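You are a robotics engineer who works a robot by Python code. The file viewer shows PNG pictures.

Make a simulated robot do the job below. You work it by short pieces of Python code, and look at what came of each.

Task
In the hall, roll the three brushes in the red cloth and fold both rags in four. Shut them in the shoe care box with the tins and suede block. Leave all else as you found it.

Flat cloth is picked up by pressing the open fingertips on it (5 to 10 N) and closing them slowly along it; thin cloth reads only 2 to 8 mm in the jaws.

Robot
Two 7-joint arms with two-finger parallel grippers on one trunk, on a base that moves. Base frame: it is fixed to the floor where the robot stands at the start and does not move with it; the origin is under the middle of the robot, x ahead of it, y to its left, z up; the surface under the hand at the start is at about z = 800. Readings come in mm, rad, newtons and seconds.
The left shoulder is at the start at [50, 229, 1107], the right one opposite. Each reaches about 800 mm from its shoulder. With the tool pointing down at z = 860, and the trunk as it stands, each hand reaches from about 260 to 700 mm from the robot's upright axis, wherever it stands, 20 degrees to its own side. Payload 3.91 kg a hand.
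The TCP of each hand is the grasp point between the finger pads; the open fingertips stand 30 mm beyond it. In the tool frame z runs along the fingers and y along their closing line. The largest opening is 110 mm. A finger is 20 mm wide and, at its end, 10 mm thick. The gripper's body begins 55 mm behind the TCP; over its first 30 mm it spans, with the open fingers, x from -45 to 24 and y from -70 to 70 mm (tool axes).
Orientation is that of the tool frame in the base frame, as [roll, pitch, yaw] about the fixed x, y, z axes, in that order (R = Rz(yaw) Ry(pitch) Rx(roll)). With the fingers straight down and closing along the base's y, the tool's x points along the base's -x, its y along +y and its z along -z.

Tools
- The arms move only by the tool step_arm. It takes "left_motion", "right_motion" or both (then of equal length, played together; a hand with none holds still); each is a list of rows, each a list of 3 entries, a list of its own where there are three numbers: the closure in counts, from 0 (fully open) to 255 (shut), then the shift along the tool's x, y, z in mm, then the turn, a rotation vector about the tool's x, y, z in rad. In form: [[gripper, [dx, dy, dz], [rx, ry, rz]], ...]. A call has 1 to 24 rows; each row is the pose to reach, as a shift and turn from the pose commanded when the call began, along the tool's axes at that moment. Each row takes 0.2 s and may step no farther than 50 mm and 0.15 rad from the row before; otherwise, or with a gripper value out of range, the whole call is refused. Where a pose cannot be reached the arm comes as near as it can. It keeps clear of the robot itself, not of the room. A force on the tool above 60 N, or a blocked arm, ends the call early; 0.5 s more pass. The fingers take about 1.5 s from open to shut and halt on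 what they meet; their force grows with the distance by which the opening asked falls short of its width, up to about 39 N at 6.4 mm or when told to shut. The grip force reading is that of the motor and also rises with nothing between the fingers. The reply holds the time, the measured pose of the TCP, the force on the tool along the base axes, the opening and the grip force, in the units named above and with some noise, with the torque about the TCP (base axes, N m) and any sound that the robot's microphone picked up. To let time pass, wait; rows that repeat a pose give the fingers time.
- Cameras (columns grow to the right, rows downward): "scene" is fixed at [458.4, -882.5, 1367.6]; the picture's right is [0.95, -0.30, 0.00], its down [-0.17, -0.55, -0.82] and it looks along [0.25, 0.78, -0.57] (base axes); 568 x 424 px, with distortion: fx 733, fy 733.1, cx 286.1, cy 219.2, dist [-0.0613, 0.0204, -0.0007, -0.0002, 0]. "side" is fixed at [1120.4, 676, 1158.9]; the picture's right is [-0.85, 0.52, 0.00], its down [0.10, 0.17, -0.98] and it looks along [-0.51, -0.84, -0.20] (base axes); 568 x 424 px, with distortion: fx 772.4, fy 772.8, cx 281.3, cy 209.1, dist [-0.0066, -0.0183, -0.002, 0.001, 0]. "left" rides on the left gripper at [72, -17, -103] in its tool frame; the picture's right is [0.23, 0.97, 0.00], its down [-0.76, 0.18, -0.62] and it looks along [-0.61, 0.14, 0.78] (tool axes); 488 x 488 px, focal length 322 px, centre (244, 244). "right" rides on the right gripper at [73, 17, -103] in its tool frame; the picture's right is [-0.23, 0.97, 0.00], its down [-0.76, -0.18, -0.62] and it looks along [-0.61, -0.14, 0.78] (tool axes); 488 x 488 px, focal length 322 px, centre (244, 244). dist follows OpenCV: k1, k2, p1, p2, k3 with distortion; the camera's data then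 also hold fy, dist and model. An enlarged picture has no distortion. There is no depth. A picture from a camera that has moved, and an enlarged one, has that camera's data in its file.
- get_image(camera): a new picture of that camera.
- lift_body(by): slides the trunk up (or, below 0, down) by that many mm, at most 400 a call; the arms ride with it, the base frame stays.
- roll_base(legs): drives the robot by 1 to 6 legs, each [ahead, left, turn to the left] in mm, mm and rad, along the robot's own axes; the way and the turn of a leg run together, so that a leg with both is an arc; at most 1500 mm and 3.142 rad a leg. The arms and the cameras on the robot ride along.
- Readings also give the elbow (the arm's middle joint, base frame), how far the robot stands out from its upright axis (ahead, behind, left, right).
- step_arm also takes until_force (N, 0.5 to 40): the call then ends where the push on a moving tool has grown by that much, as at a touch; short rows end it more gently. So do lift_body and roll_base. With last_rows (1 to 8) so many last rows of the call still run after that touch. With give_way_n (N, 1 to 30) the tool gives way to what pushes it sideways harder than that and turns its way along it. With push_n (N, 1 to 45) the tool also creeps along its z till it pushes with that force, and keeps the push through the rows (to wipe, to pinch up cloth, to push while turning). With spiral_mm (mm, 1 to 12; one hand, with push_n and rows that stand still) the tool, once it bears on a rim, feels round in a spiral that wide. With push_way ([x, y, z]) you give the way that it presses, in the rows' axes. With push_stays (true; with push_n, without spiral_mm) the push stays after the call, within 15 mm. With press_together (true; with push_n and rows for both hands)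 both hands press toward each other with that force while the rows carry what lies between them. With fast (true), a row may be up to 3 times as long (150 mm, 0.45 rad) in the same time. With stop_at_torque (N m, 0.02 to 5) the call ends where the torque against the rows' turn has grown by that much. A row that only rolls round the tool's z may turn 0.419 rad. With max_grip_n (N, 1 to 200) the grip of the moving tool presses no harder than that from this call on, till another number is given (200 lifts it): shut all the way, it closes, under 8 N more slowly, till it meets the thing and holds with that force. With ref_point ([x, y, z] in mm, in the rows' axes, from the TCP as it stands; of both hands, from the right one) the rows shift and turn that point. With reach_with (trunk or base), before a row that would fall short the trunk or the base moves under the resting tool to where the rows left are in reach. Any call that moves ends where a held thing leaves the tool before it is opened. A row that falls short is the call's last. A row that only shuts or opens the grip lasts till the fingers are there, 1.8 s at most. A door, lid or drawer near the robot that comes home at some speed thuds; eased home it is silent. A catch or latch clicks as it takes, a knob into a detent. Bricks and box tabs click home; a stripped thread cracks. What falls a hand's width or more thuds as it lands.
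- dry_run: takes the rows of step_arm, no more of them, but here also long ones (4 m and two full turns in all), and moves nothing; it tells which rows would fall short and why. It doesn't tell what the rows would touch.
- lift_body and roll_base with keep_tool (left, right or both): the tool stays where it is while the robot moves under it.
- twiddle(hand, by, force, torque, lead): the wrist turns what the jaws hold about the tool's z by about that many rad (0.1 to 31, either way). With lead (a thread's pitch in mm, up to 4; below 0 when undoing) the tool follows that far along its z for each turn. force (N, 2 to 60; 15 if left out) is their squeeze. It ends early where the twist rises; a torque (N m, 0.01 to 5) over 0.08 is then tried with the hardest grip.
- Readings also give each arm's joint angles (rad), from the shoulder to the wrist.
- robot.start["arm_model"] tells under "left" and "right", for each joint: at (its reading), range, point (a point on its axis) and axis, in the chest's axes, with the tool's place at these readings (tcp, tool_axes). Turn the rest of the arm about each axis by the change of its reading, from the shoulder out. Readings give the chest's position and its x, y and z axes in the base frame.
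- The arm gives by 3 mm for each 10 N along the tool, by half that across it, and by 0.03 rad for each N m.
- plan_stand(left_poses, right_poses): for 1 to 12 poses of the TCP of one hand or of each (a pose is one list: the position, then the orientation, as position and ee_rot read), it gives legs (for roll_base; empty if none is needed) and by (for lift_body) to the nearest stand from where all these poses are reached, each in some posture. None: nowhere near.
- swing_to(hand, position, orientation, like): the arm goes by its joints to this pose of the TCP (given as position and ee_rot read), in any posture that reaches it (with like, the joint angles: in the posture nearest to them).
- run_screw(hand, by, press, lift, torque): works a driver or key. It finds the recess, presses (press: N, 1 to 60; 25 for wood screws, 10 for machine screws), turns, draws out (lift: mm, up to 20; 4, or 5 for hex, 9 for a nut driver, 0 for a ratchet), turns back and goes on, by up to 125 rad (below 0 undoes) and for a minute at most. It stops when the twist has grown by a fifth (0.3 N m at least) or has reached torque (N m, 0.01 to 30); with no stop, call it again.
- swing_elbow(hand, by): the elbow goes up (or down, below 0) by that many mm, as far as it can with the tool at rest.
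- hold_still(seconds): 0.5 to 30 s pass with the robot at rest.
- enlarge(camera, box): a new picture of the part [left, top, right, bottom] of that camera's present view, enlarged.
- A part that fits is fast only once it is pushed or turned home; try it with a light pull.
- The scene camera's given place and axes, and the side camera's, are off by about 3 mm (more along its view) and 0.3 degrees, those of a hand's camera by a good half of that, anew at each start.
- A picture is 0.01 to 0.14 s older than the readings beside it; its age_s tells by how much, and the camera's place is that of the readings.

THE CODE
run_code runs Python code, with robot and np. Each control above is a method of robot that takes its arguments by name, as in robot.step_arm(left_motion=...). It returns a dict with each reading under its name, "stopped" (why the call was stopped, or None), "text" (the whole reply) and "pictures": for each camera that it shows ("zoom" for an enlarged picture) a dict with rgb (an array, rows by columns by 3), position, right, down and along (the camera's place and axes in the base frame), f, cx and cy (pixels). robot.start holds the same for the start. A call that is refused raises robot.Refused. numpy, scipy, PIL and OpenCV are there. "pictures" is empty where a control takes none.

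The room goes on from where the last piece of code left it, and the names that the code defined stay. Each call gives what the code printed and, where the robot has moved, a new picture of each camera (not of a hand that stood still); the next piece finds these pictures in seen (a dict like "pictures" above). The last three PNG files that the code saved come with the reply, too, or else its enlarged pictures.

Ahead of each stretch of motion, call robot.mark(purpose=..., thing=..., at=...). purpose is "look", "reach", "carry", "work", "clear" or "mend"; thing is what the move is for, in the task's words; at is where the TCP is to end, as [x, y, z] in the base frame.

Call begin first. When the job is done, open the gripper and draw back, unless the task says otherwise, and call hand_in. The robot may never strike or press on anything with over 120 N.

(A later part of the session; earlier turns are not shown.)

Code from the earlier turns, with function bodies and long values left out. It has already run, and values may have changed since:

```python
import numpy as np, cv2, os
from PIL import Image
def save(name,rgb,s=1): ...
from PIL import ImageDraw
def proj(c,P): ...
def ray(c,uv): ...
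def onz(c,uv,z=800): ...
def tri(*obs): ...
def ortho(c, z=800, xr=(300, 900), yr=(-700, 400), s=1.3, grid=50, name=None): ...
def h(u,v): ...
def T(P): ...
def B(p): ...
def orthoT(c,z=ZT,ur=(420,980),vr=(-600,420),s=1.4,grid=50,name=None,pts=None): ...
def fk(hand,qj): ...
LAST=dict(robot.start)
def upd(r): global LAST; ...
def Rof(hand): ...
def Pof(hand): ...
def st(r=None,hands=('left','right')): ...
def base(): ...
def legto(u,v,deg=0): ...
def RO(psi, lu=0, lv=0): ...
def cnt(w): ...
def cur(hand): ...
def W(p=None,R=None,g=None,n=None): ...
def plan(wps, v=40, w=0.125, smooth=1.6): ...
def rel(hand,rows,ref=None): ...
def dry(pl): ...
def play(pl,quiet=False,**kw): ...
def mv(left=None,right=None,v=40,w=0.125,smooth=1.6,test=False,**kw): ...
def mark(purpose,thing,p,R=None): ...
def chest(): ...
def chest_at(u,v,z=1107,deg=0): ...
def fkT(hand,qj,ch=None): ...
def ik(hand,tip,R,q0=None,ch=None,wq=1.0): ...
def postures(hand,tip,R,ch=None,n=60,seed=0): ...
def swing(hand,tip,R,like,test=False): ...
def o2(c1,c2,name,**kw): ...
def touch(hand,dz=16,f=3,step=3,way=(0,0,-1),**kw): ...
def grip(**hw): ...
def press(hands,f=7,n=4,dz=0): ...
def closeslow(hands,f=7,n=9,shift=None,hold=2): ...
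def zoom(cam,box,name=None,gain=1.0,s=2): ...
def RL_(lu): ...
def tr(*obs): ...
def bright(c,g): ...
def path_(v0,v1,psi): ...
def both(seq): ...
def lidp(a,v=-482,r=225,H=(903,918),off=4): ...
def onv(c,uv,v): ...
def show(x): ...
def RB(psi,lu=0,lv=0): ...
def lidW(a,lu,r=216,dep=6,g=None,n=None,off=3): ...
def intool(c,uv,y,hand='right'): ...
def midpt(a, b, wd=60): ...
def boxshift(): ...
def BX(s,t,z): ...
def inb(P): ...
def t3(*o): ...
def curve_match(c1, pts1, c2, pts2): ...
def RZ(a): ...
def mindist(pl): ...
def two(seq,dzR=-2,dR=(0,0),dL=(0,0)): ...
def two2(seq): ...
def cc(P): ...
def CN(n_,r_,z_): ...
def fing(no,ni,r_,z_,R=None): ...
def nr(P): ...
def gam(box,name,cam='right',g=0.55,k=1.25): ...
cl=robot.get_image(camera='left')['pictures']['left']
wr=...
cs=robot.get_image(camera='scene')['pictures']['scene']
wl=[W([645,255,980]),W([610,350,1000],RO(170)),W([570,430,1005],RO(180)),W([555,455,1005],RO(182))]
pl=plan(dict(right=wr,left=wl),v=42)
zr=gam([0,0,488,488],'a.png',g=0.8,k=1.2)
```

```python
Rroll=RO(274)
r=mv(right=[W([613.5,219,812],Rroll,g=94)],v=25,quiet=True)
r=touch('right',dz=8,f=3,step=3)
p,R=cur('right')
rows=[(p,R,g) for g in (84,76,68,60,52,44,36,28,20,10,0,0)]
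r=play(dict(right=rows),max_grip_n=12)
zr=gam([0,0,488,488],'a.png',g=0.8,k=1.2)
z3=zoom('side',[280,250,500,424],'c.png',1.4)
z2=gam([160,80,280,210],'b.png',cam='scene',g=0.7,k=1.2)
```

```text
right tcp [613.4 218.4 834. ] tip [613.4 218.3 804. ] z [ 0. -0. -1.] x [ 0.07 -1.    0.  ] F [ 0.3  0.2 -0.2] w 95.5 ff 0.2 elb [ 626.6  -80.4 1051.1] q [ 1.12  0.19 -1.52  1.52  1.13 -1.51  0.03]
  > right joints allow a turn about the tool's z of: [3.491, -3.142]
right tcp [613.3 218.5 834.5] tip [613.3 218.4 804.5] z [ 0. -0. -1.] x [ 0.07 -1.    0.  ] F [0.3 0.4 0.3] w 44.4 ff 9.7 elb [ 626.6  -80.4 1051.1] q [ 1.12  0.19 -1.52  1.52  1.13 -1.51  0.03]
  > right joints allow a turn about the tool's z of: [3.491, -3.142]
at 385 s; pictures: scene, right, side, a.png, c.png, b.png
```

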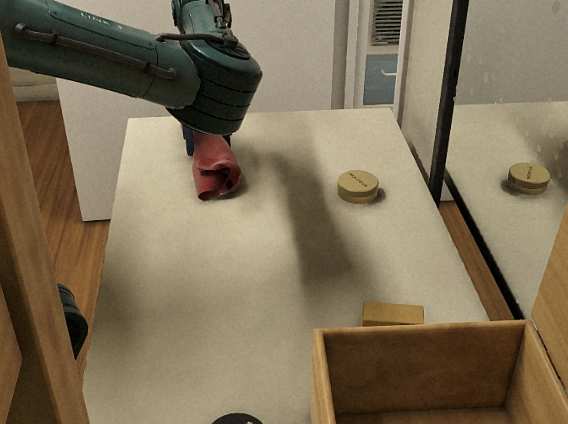

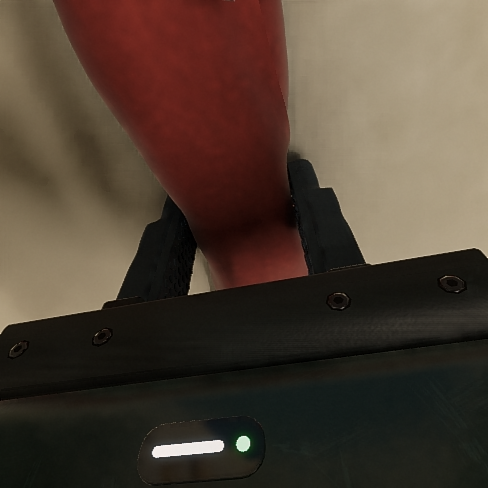

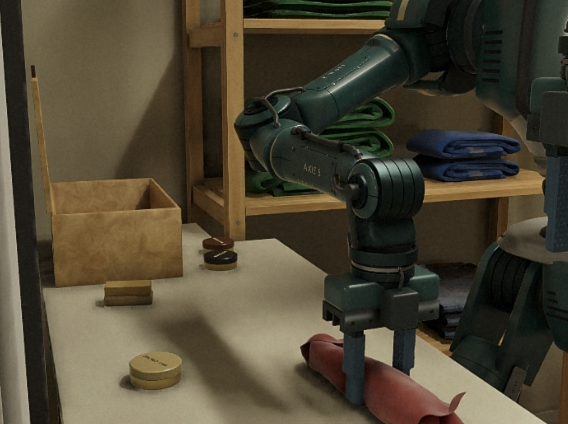

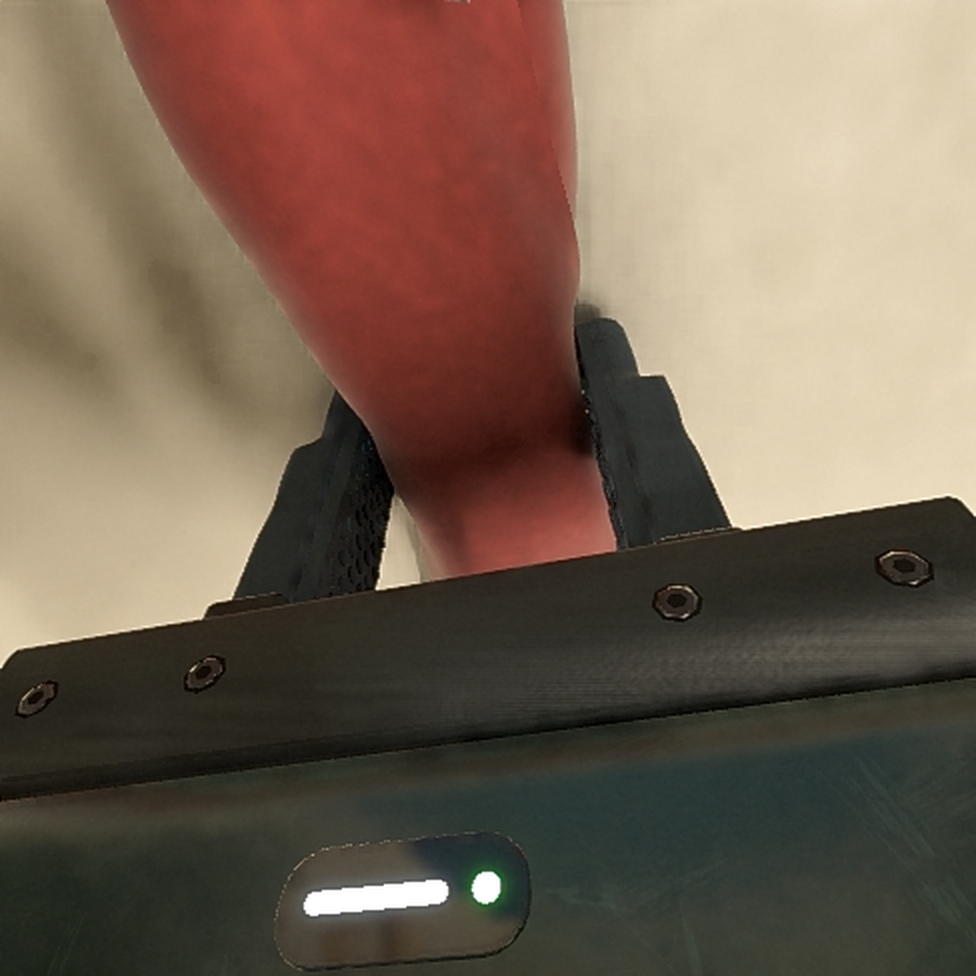

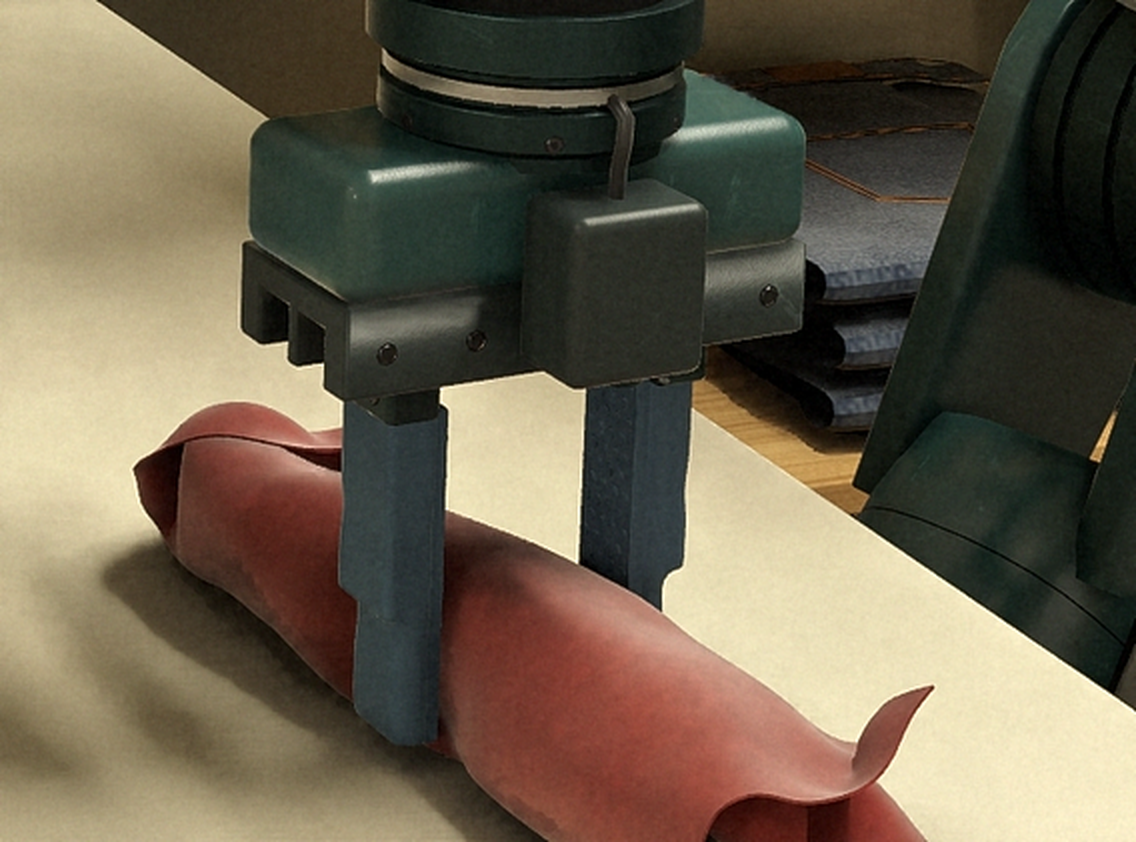

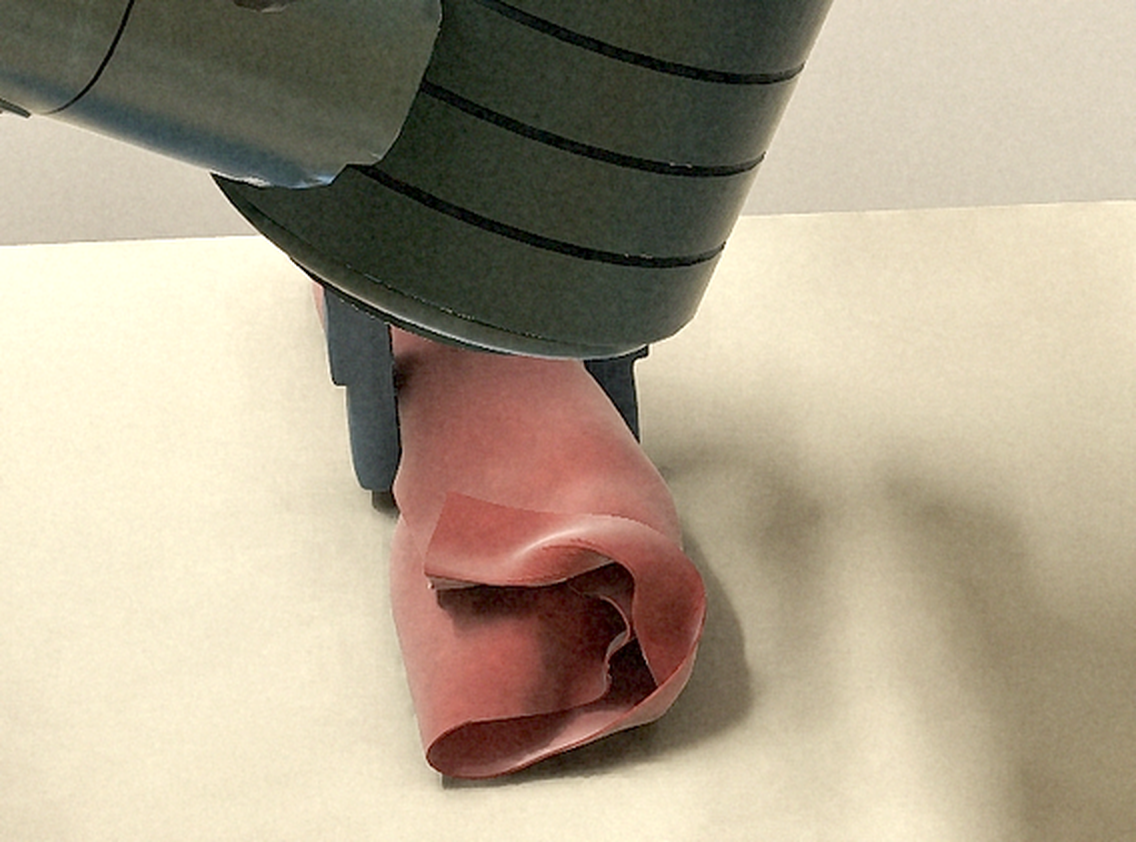

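```python
mark('carry','red cloth roll',BX(45,0,825))
p,R=cur('right')
r=mv(right=[W(p+[0,0,30])],v=8)
print(LAST.get('right_torque'))
zr=gam([0,0,488,488],'a.png',g=0.8,k=1.2)
z3=zoom('side',[280,250,500,424],'c.png',1.4)
z2=gam([160,80,280,210],'b.png',cam='scene',g=0.7,k=1.2)
```

```text
right tcp [613.8 218.3 864.8] tip [613.9 218.3 834.8] z [ 0. -0. -1.] x [ 0.07 -1.    0.  ] F [-0.   0.1 -0.2] w 42.0 ff 0.1 elb [ 632.7  -81.1 1062.9] q [ 1.16  0.2  -1.48  1.57  1.17 -1.57  0.05]
  > right joints allow a turn about the tool's z of: [3.316, -3.142]
None
at 389 s; pictures: scene, right, side, a.png, c.png, b.png
```

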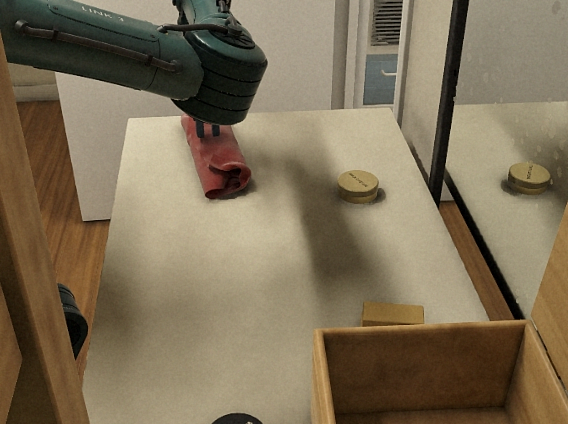

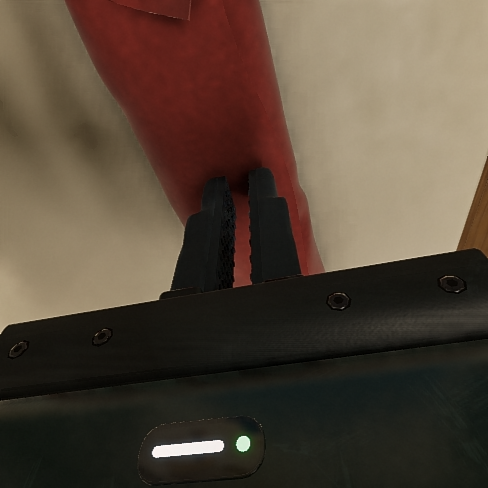

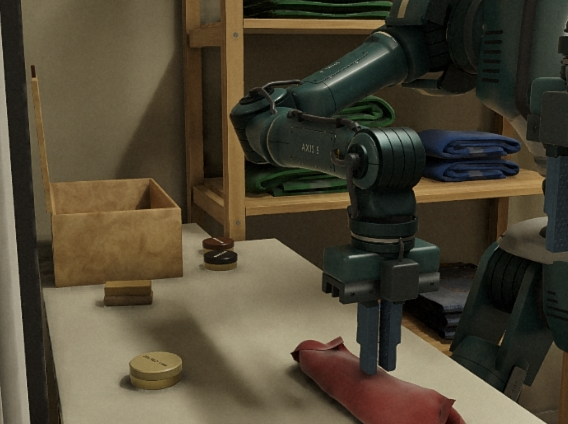

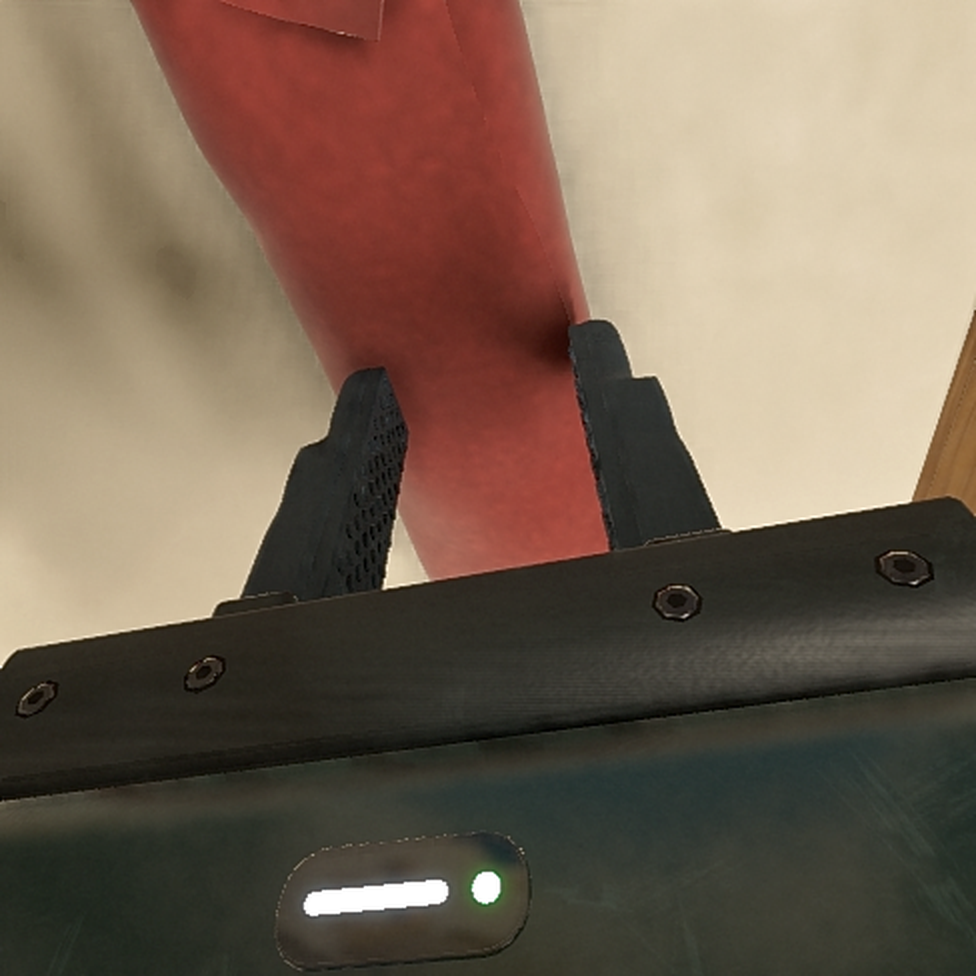

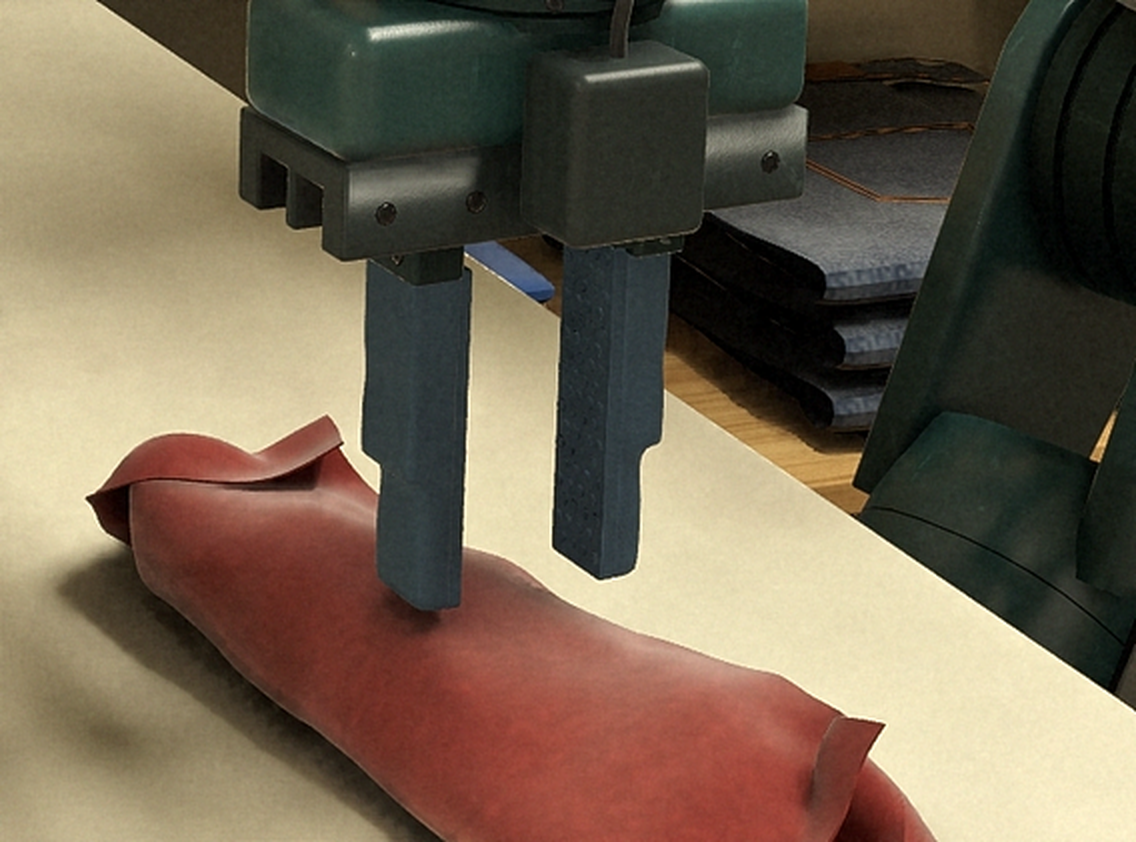

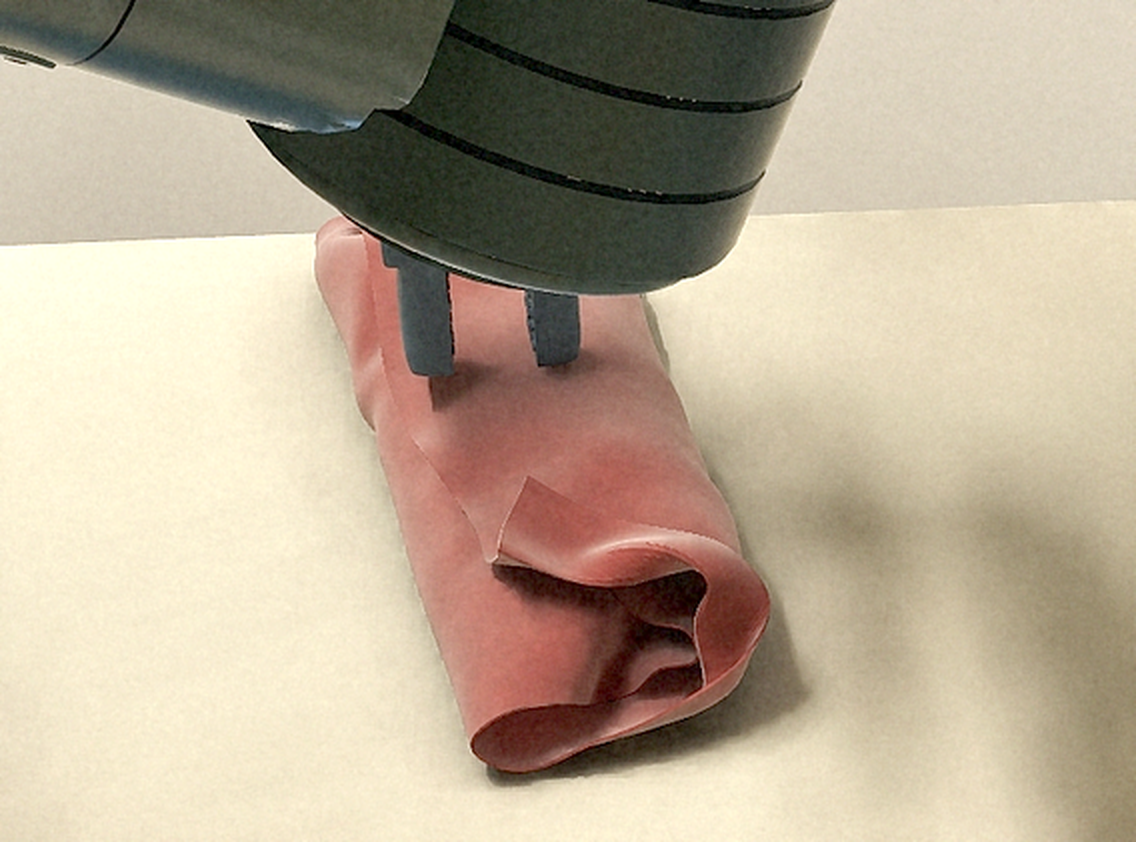

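```python
print(r['text'])
cr=robot.get_image(camera='right'); 
zr=gam([0,0,488,488],'a.png',g=0.8,k=1.2)
z3=gam([280,310,480,424],'c.png',cam='side',g=0.7,k=1.2)
zl=gam([0,0,180,180],'b.png',cam='left',g=0.7,k=1.2)
```

```text
time_s: 386.5
left_position: [637.6, 330.0, 1034.6]
left_ee_rot: [-3.138, 0.002, 2.967]
left_force: [-0.3, -0.1, 0.4]
left_wrist_torque: [0.0, -0.04, -0.01]
left_grip_width: 59.5
left_finger_force: 0.1
left_joint angles: [1.805, 0.991, -1.735, 1.871, -1.438, 1.562, -2.581]
left_elbow: [402.0, 517.1, 1224.0]
right_position: [645.8, 85.9, 864.8]
right_ee_rot: [-3.14, -0.001, -1.709]
right_force: [0.0, 0.1, -0.2]
right_wrist_torque: [-0.02, -0.01, -0.01]
right_grip_width: 42.0
right_finger_force: 0.1
right_joint angles: [1.162, 0.199, -1.485, 1.567, 1.169, -1.573, 0.051]
right_elbow: [602.0, -210.9, 1062.9]
right joints allow a turn about the tool's z of: [3.316, -3.142]
trunk travel left (down, up): [-405.0, 98.0]
robot x, y, heading: [235.2, 10.4, 0.138]
stands out: [490.0, 300.0, 540.0, 320.0]
chest position: [235.5, 13.0, 1183.7]
chest axes: [[0.9911, 0.133, 0.0], [-0.133, 0.9911, 0.0], [0.0, 0.0, 1.0]]
at 389 s; pictures: a.png, c.png, b.png
```

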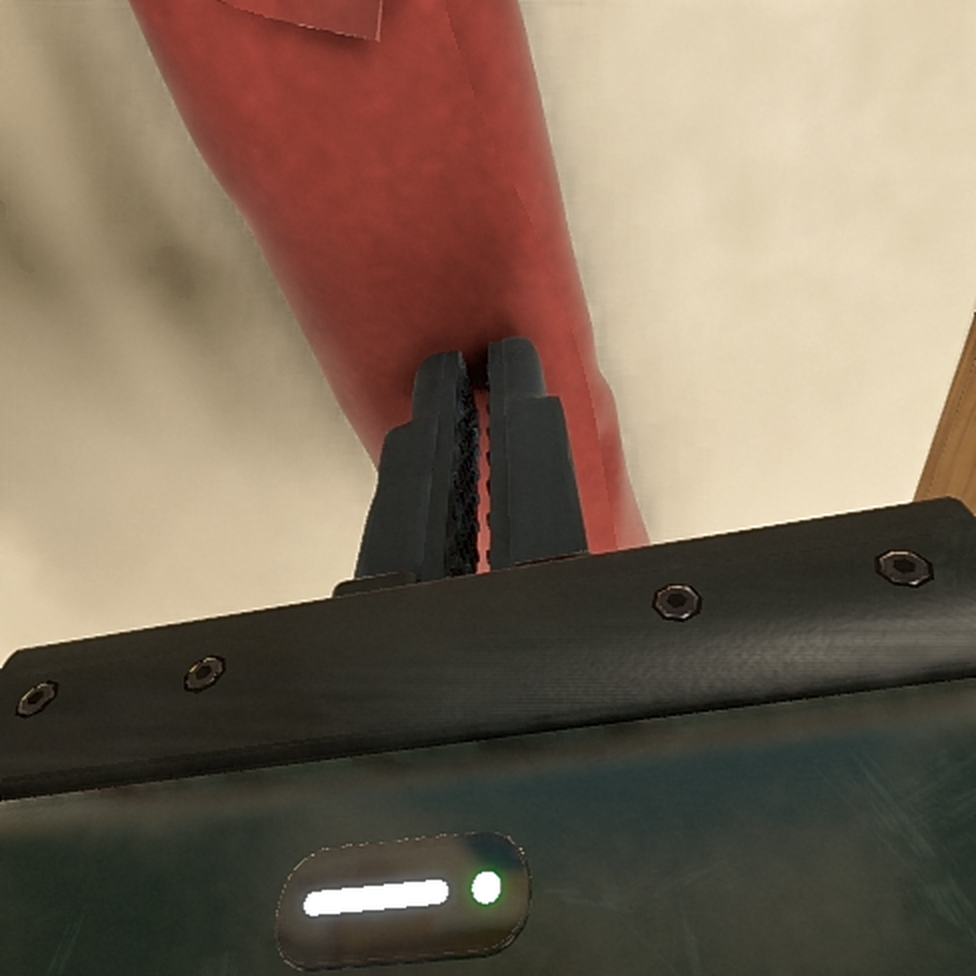

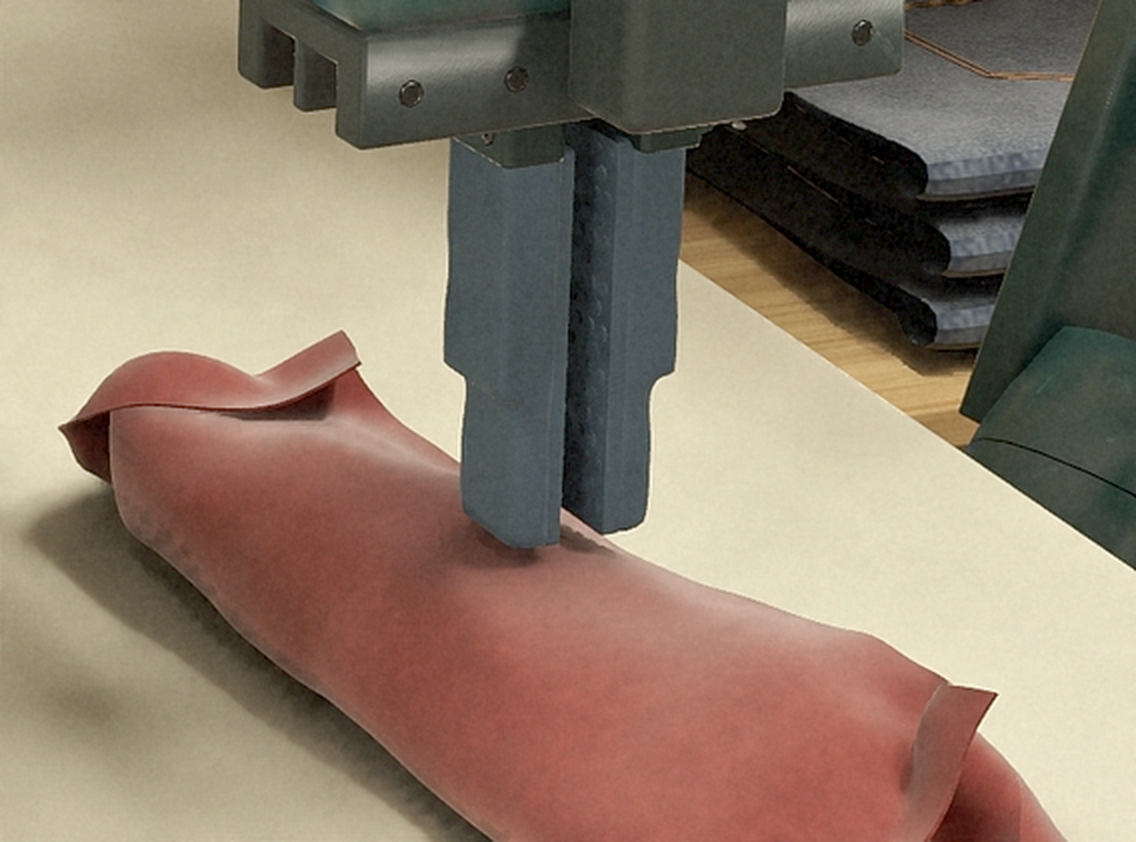

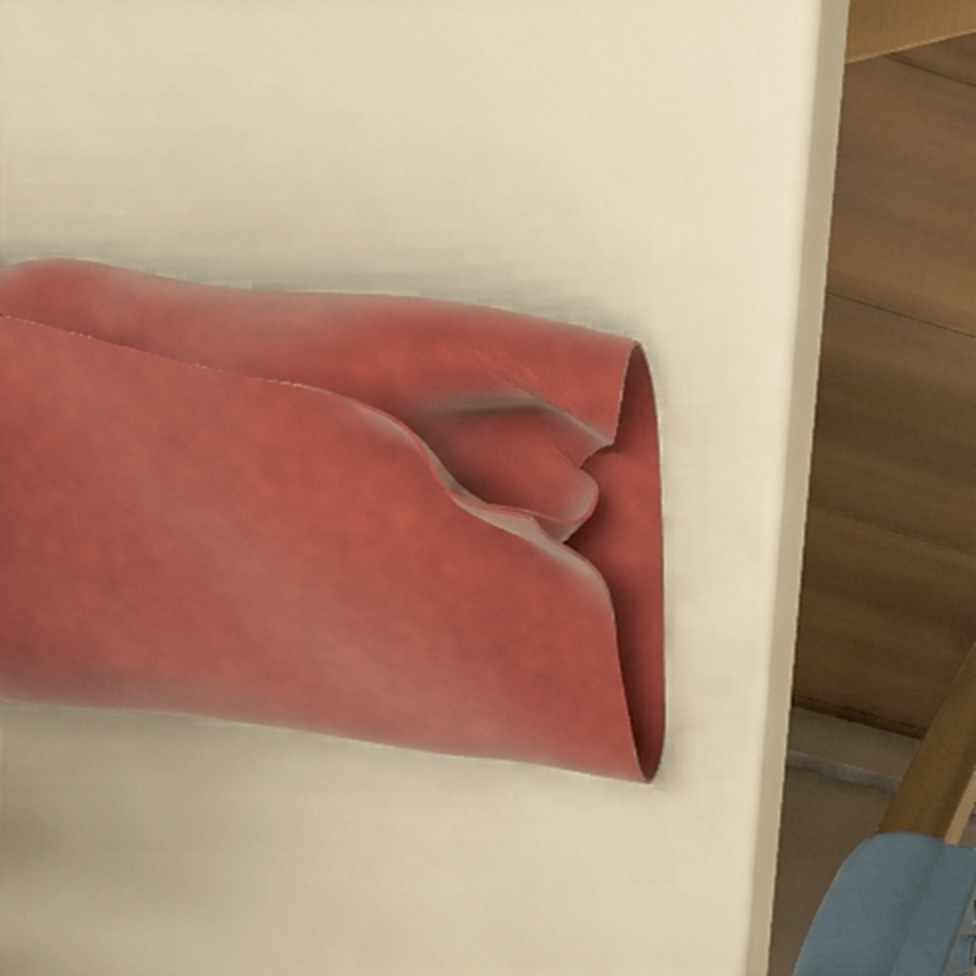

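```python
import os,glob
print(os.getcwd()); fs=sorted(glob.glob('*.png'),key=os.path.getmtime); print(len(fs)); print(fs[:120])
```

```text
/workdir/runs/start0
16
['scene0.png', 'side0.png', 'right0.png', 'o3.png', 'z1.png', 'z2.png', 'z3.png', 'l0.png', 'o2.png', 'za.png', 'zb.png', 'zc.png', 'o1.png', 'a.png', 'c.png', 'b.png']
at 389 s; pictures: none, as the robot has not moved
```

View /workdir/runs/start0/z1.png

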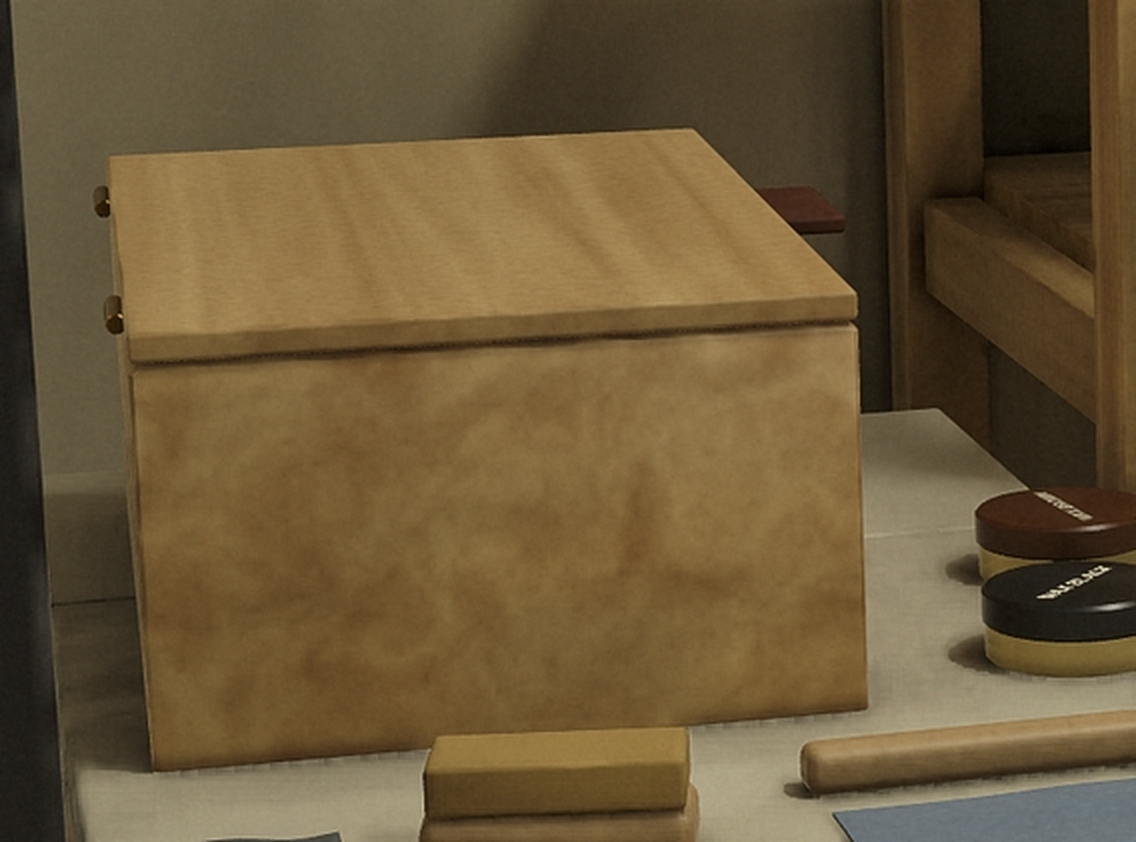

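View /workdir/runs/start0/o2.png

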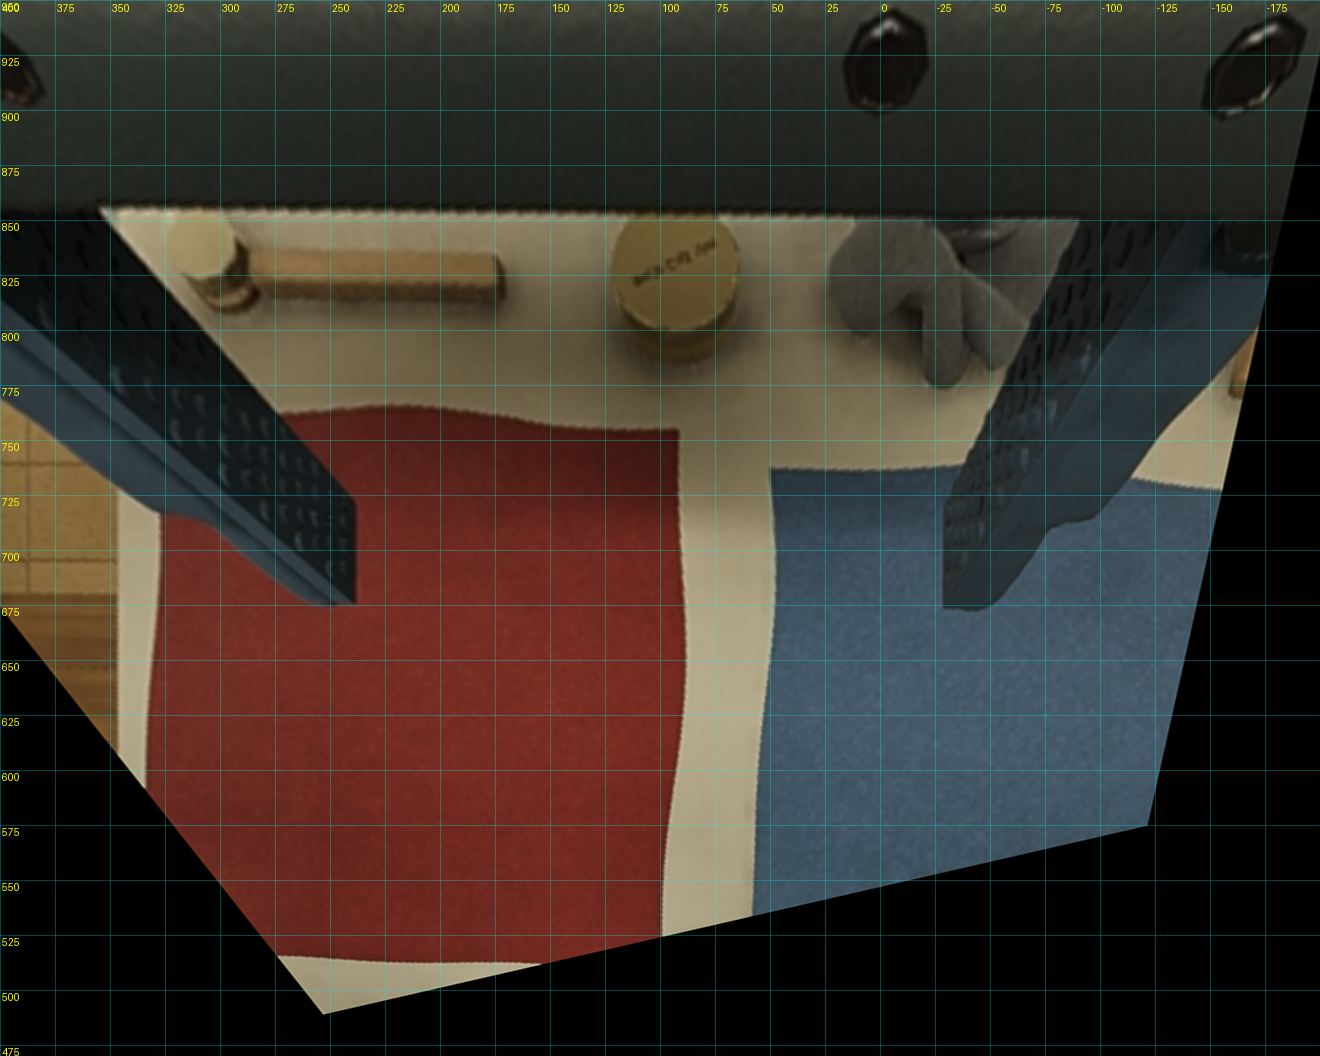

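View /workdir/runs/start0/za.png

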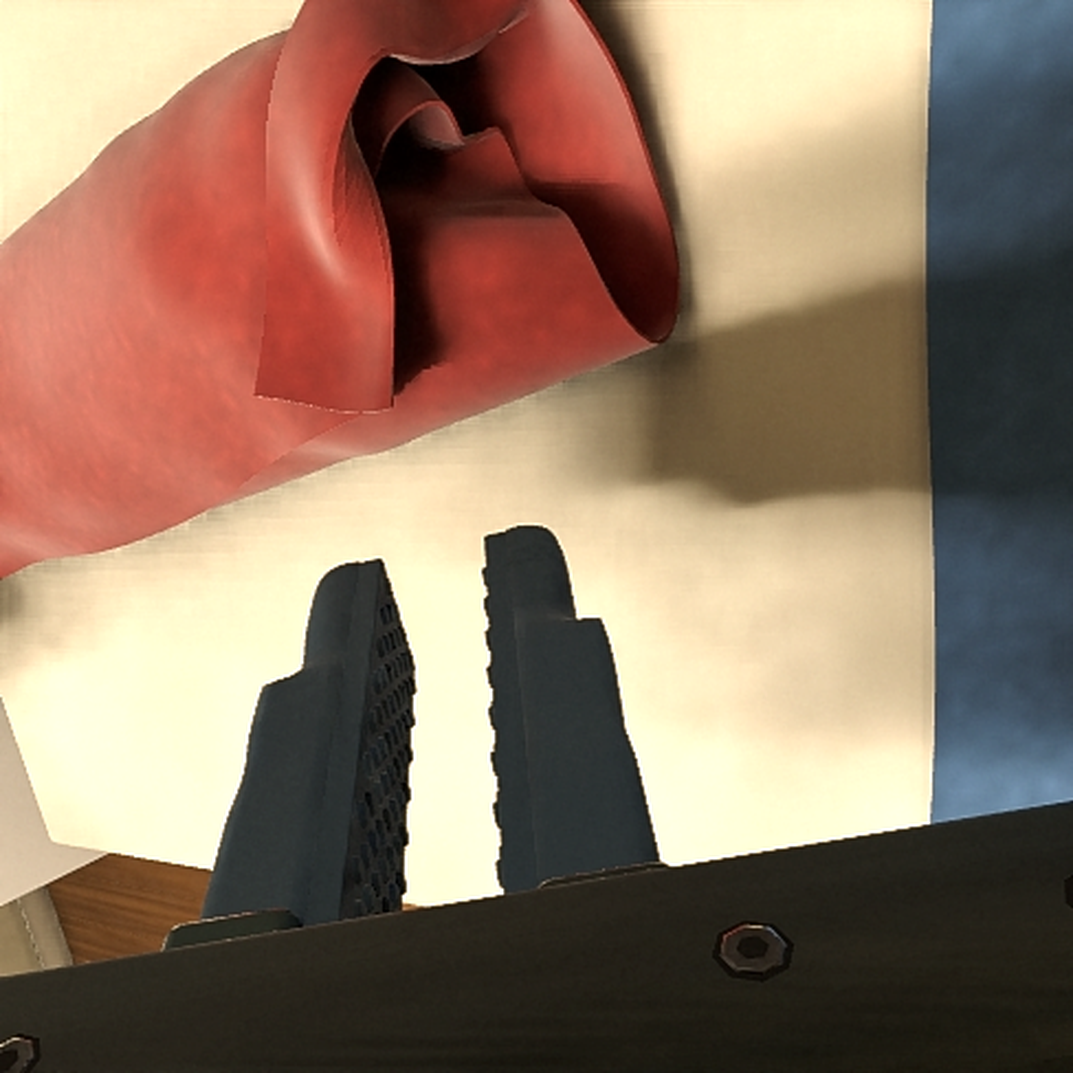

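View /workdir/runs/start0/scene0.png

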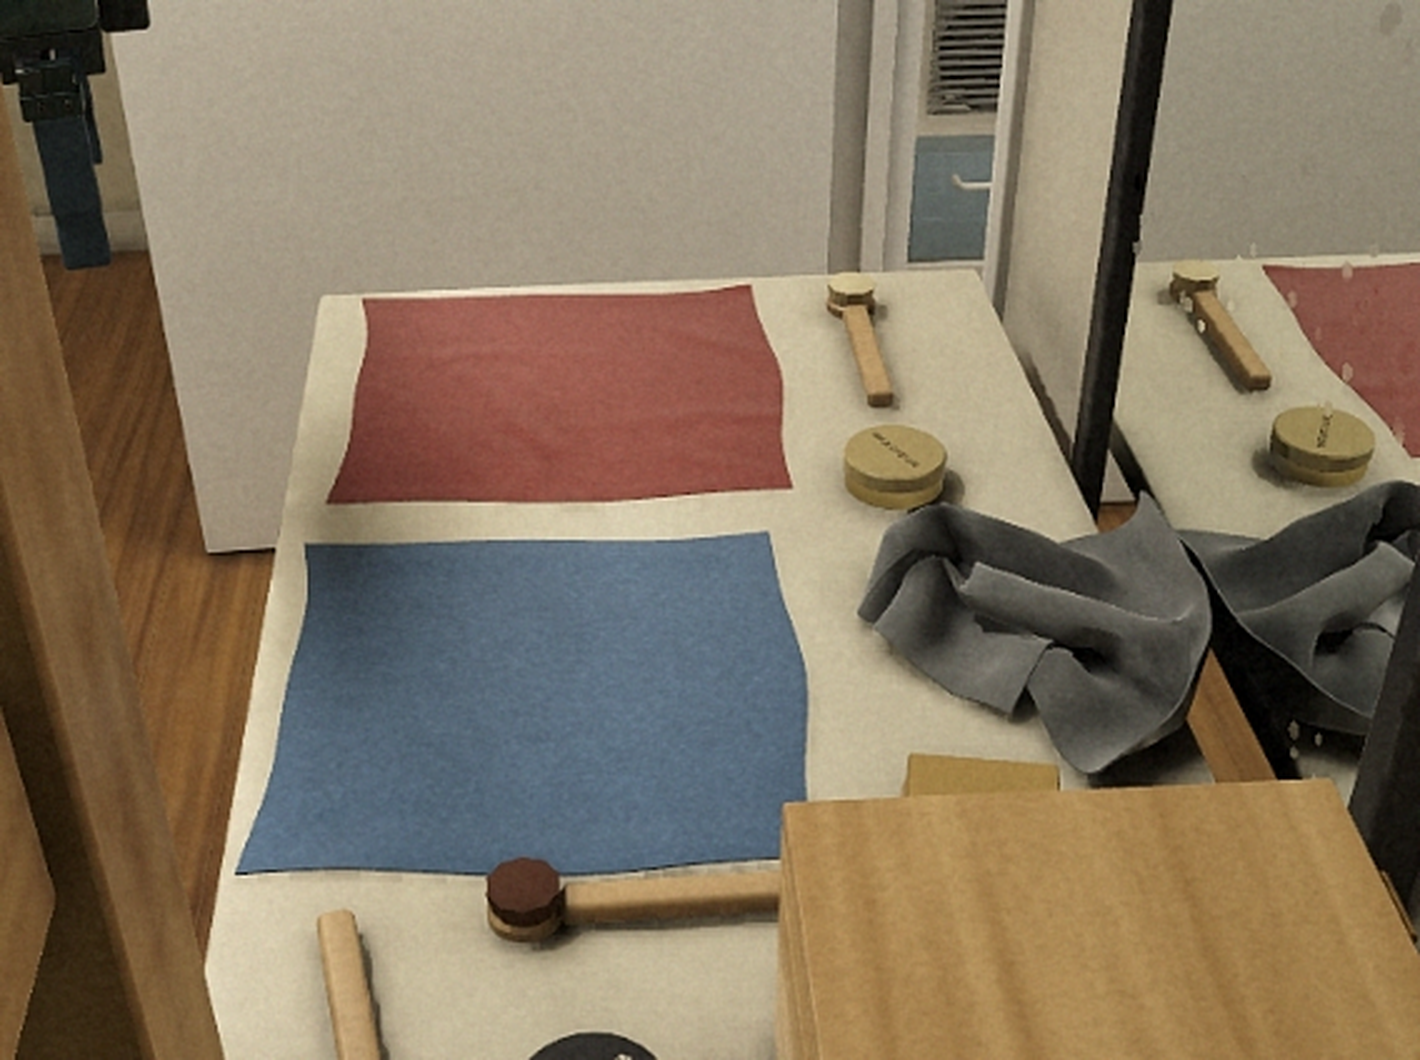

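View /workdir/runs/start0/side0.png

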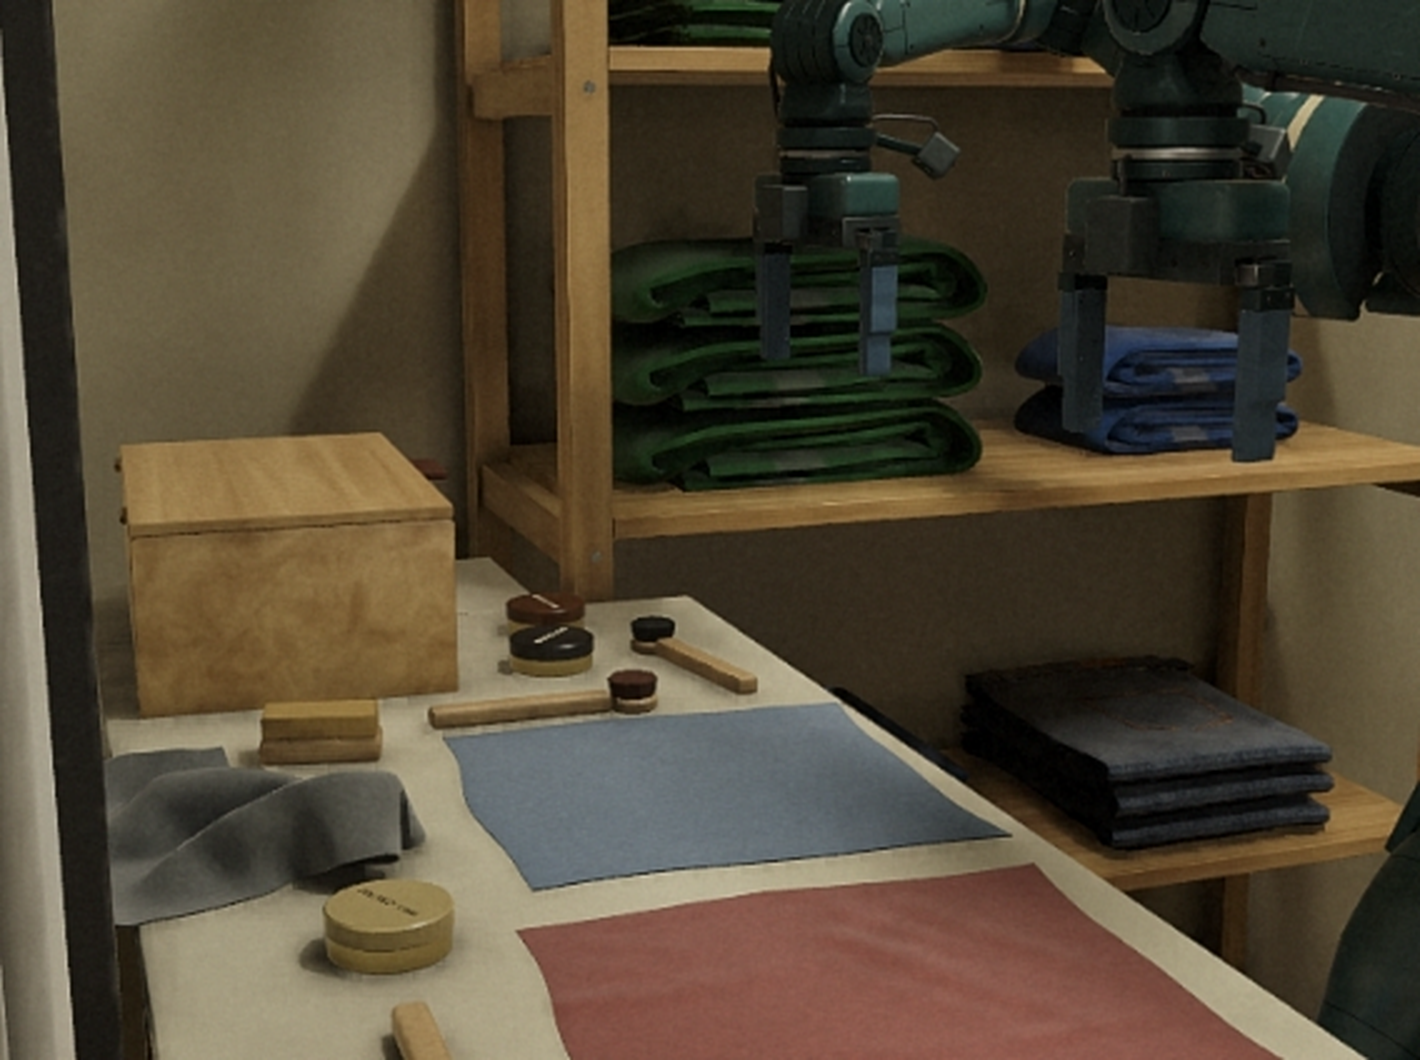

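```python
names=[(k,v['rgb'].shape) for k,v in list(globals().items()) if isinstance(v,dict) and 'rgb' in v]
print(names)
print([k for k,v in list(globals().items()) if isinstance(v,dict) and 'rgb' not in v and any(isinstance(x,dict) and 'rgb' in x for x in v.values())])
print(glob.glob('/workdir/runs/start0/*')[:50])
```

```text
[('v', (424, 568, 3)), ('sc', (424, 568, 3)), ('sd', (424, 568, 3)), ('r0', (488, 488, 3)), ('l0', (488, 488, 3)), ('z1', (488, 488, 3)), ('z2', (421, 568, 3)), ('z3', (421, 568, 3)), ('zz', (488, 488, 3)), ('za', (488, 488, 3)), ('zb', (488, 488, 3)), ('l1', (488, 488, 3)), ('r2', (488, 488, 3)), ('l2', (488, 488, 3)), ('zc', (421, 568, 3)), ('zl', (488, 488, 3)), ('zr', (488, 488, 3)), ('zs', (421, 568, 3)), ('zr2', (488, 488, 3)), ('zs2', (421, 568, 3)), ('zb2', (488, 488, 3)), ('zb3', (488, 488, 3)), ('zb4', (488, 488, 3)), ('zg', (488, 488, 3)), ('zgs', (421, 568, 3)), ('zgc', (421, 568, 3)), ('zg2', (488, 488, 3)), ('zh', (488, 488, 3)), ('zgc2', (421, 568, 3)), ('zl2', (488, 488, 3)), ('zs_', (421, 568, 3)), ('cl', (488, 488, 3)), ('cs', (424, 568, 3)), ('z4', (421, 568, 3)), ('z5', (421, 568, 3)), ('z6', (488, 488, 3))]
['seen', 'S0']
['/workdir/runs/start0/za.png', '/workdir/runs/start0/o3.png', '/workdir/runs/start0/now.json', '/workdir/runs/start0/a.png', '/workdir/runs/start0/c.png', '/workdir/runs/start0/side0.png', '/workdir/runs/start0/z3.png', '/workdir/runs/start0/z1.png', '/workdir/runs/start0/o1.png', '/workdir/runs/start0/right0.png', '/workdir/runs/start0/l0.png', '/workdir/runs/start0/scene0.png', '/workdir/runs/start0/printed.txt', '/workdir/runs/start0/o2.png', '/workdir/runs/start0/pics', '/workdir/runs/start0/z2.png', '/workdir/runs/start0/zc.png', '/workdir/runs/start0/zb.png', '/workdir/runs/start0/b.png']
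at 389 s; pictures: none, as the robot has not moved
```

```python
fs=sorted(glob.glob('pics/*.png'),key=os.path.getmtime); print(len(fs),[os.path.basename(f) for f in fs[:12]])
sc_=[f for f in fs if 'scene' in f]; print(len(sc_))
sel=sc_[4:40]
ims=[Image.open(f).convert('RGB').crop((100,70,380,240)) for f in sel]
M=Image.new('RGB',(280*5,170*int(np.ceil(len(ims)/5))))
for i,(im,f) in enumerate(zip(ims,sel)):
    ImageDraw.Draw(im).text((3,3),os.path.basename(f),fill=(0,0,255)); M.paste(im,(280*(i%5),170*(i//5)))
M.save('a.png')
```

```text
758 ['171_side.png', '106_zoom.png', '001_scene.png', '122_zoom.png', '366_zoom.png', '272_zoom.png', '178_left.png', '595_side.png', '558_scene.png', '266_left.png', '090_right.png', '090_scene.png']
126
at 389 s; pictures: a.png
```

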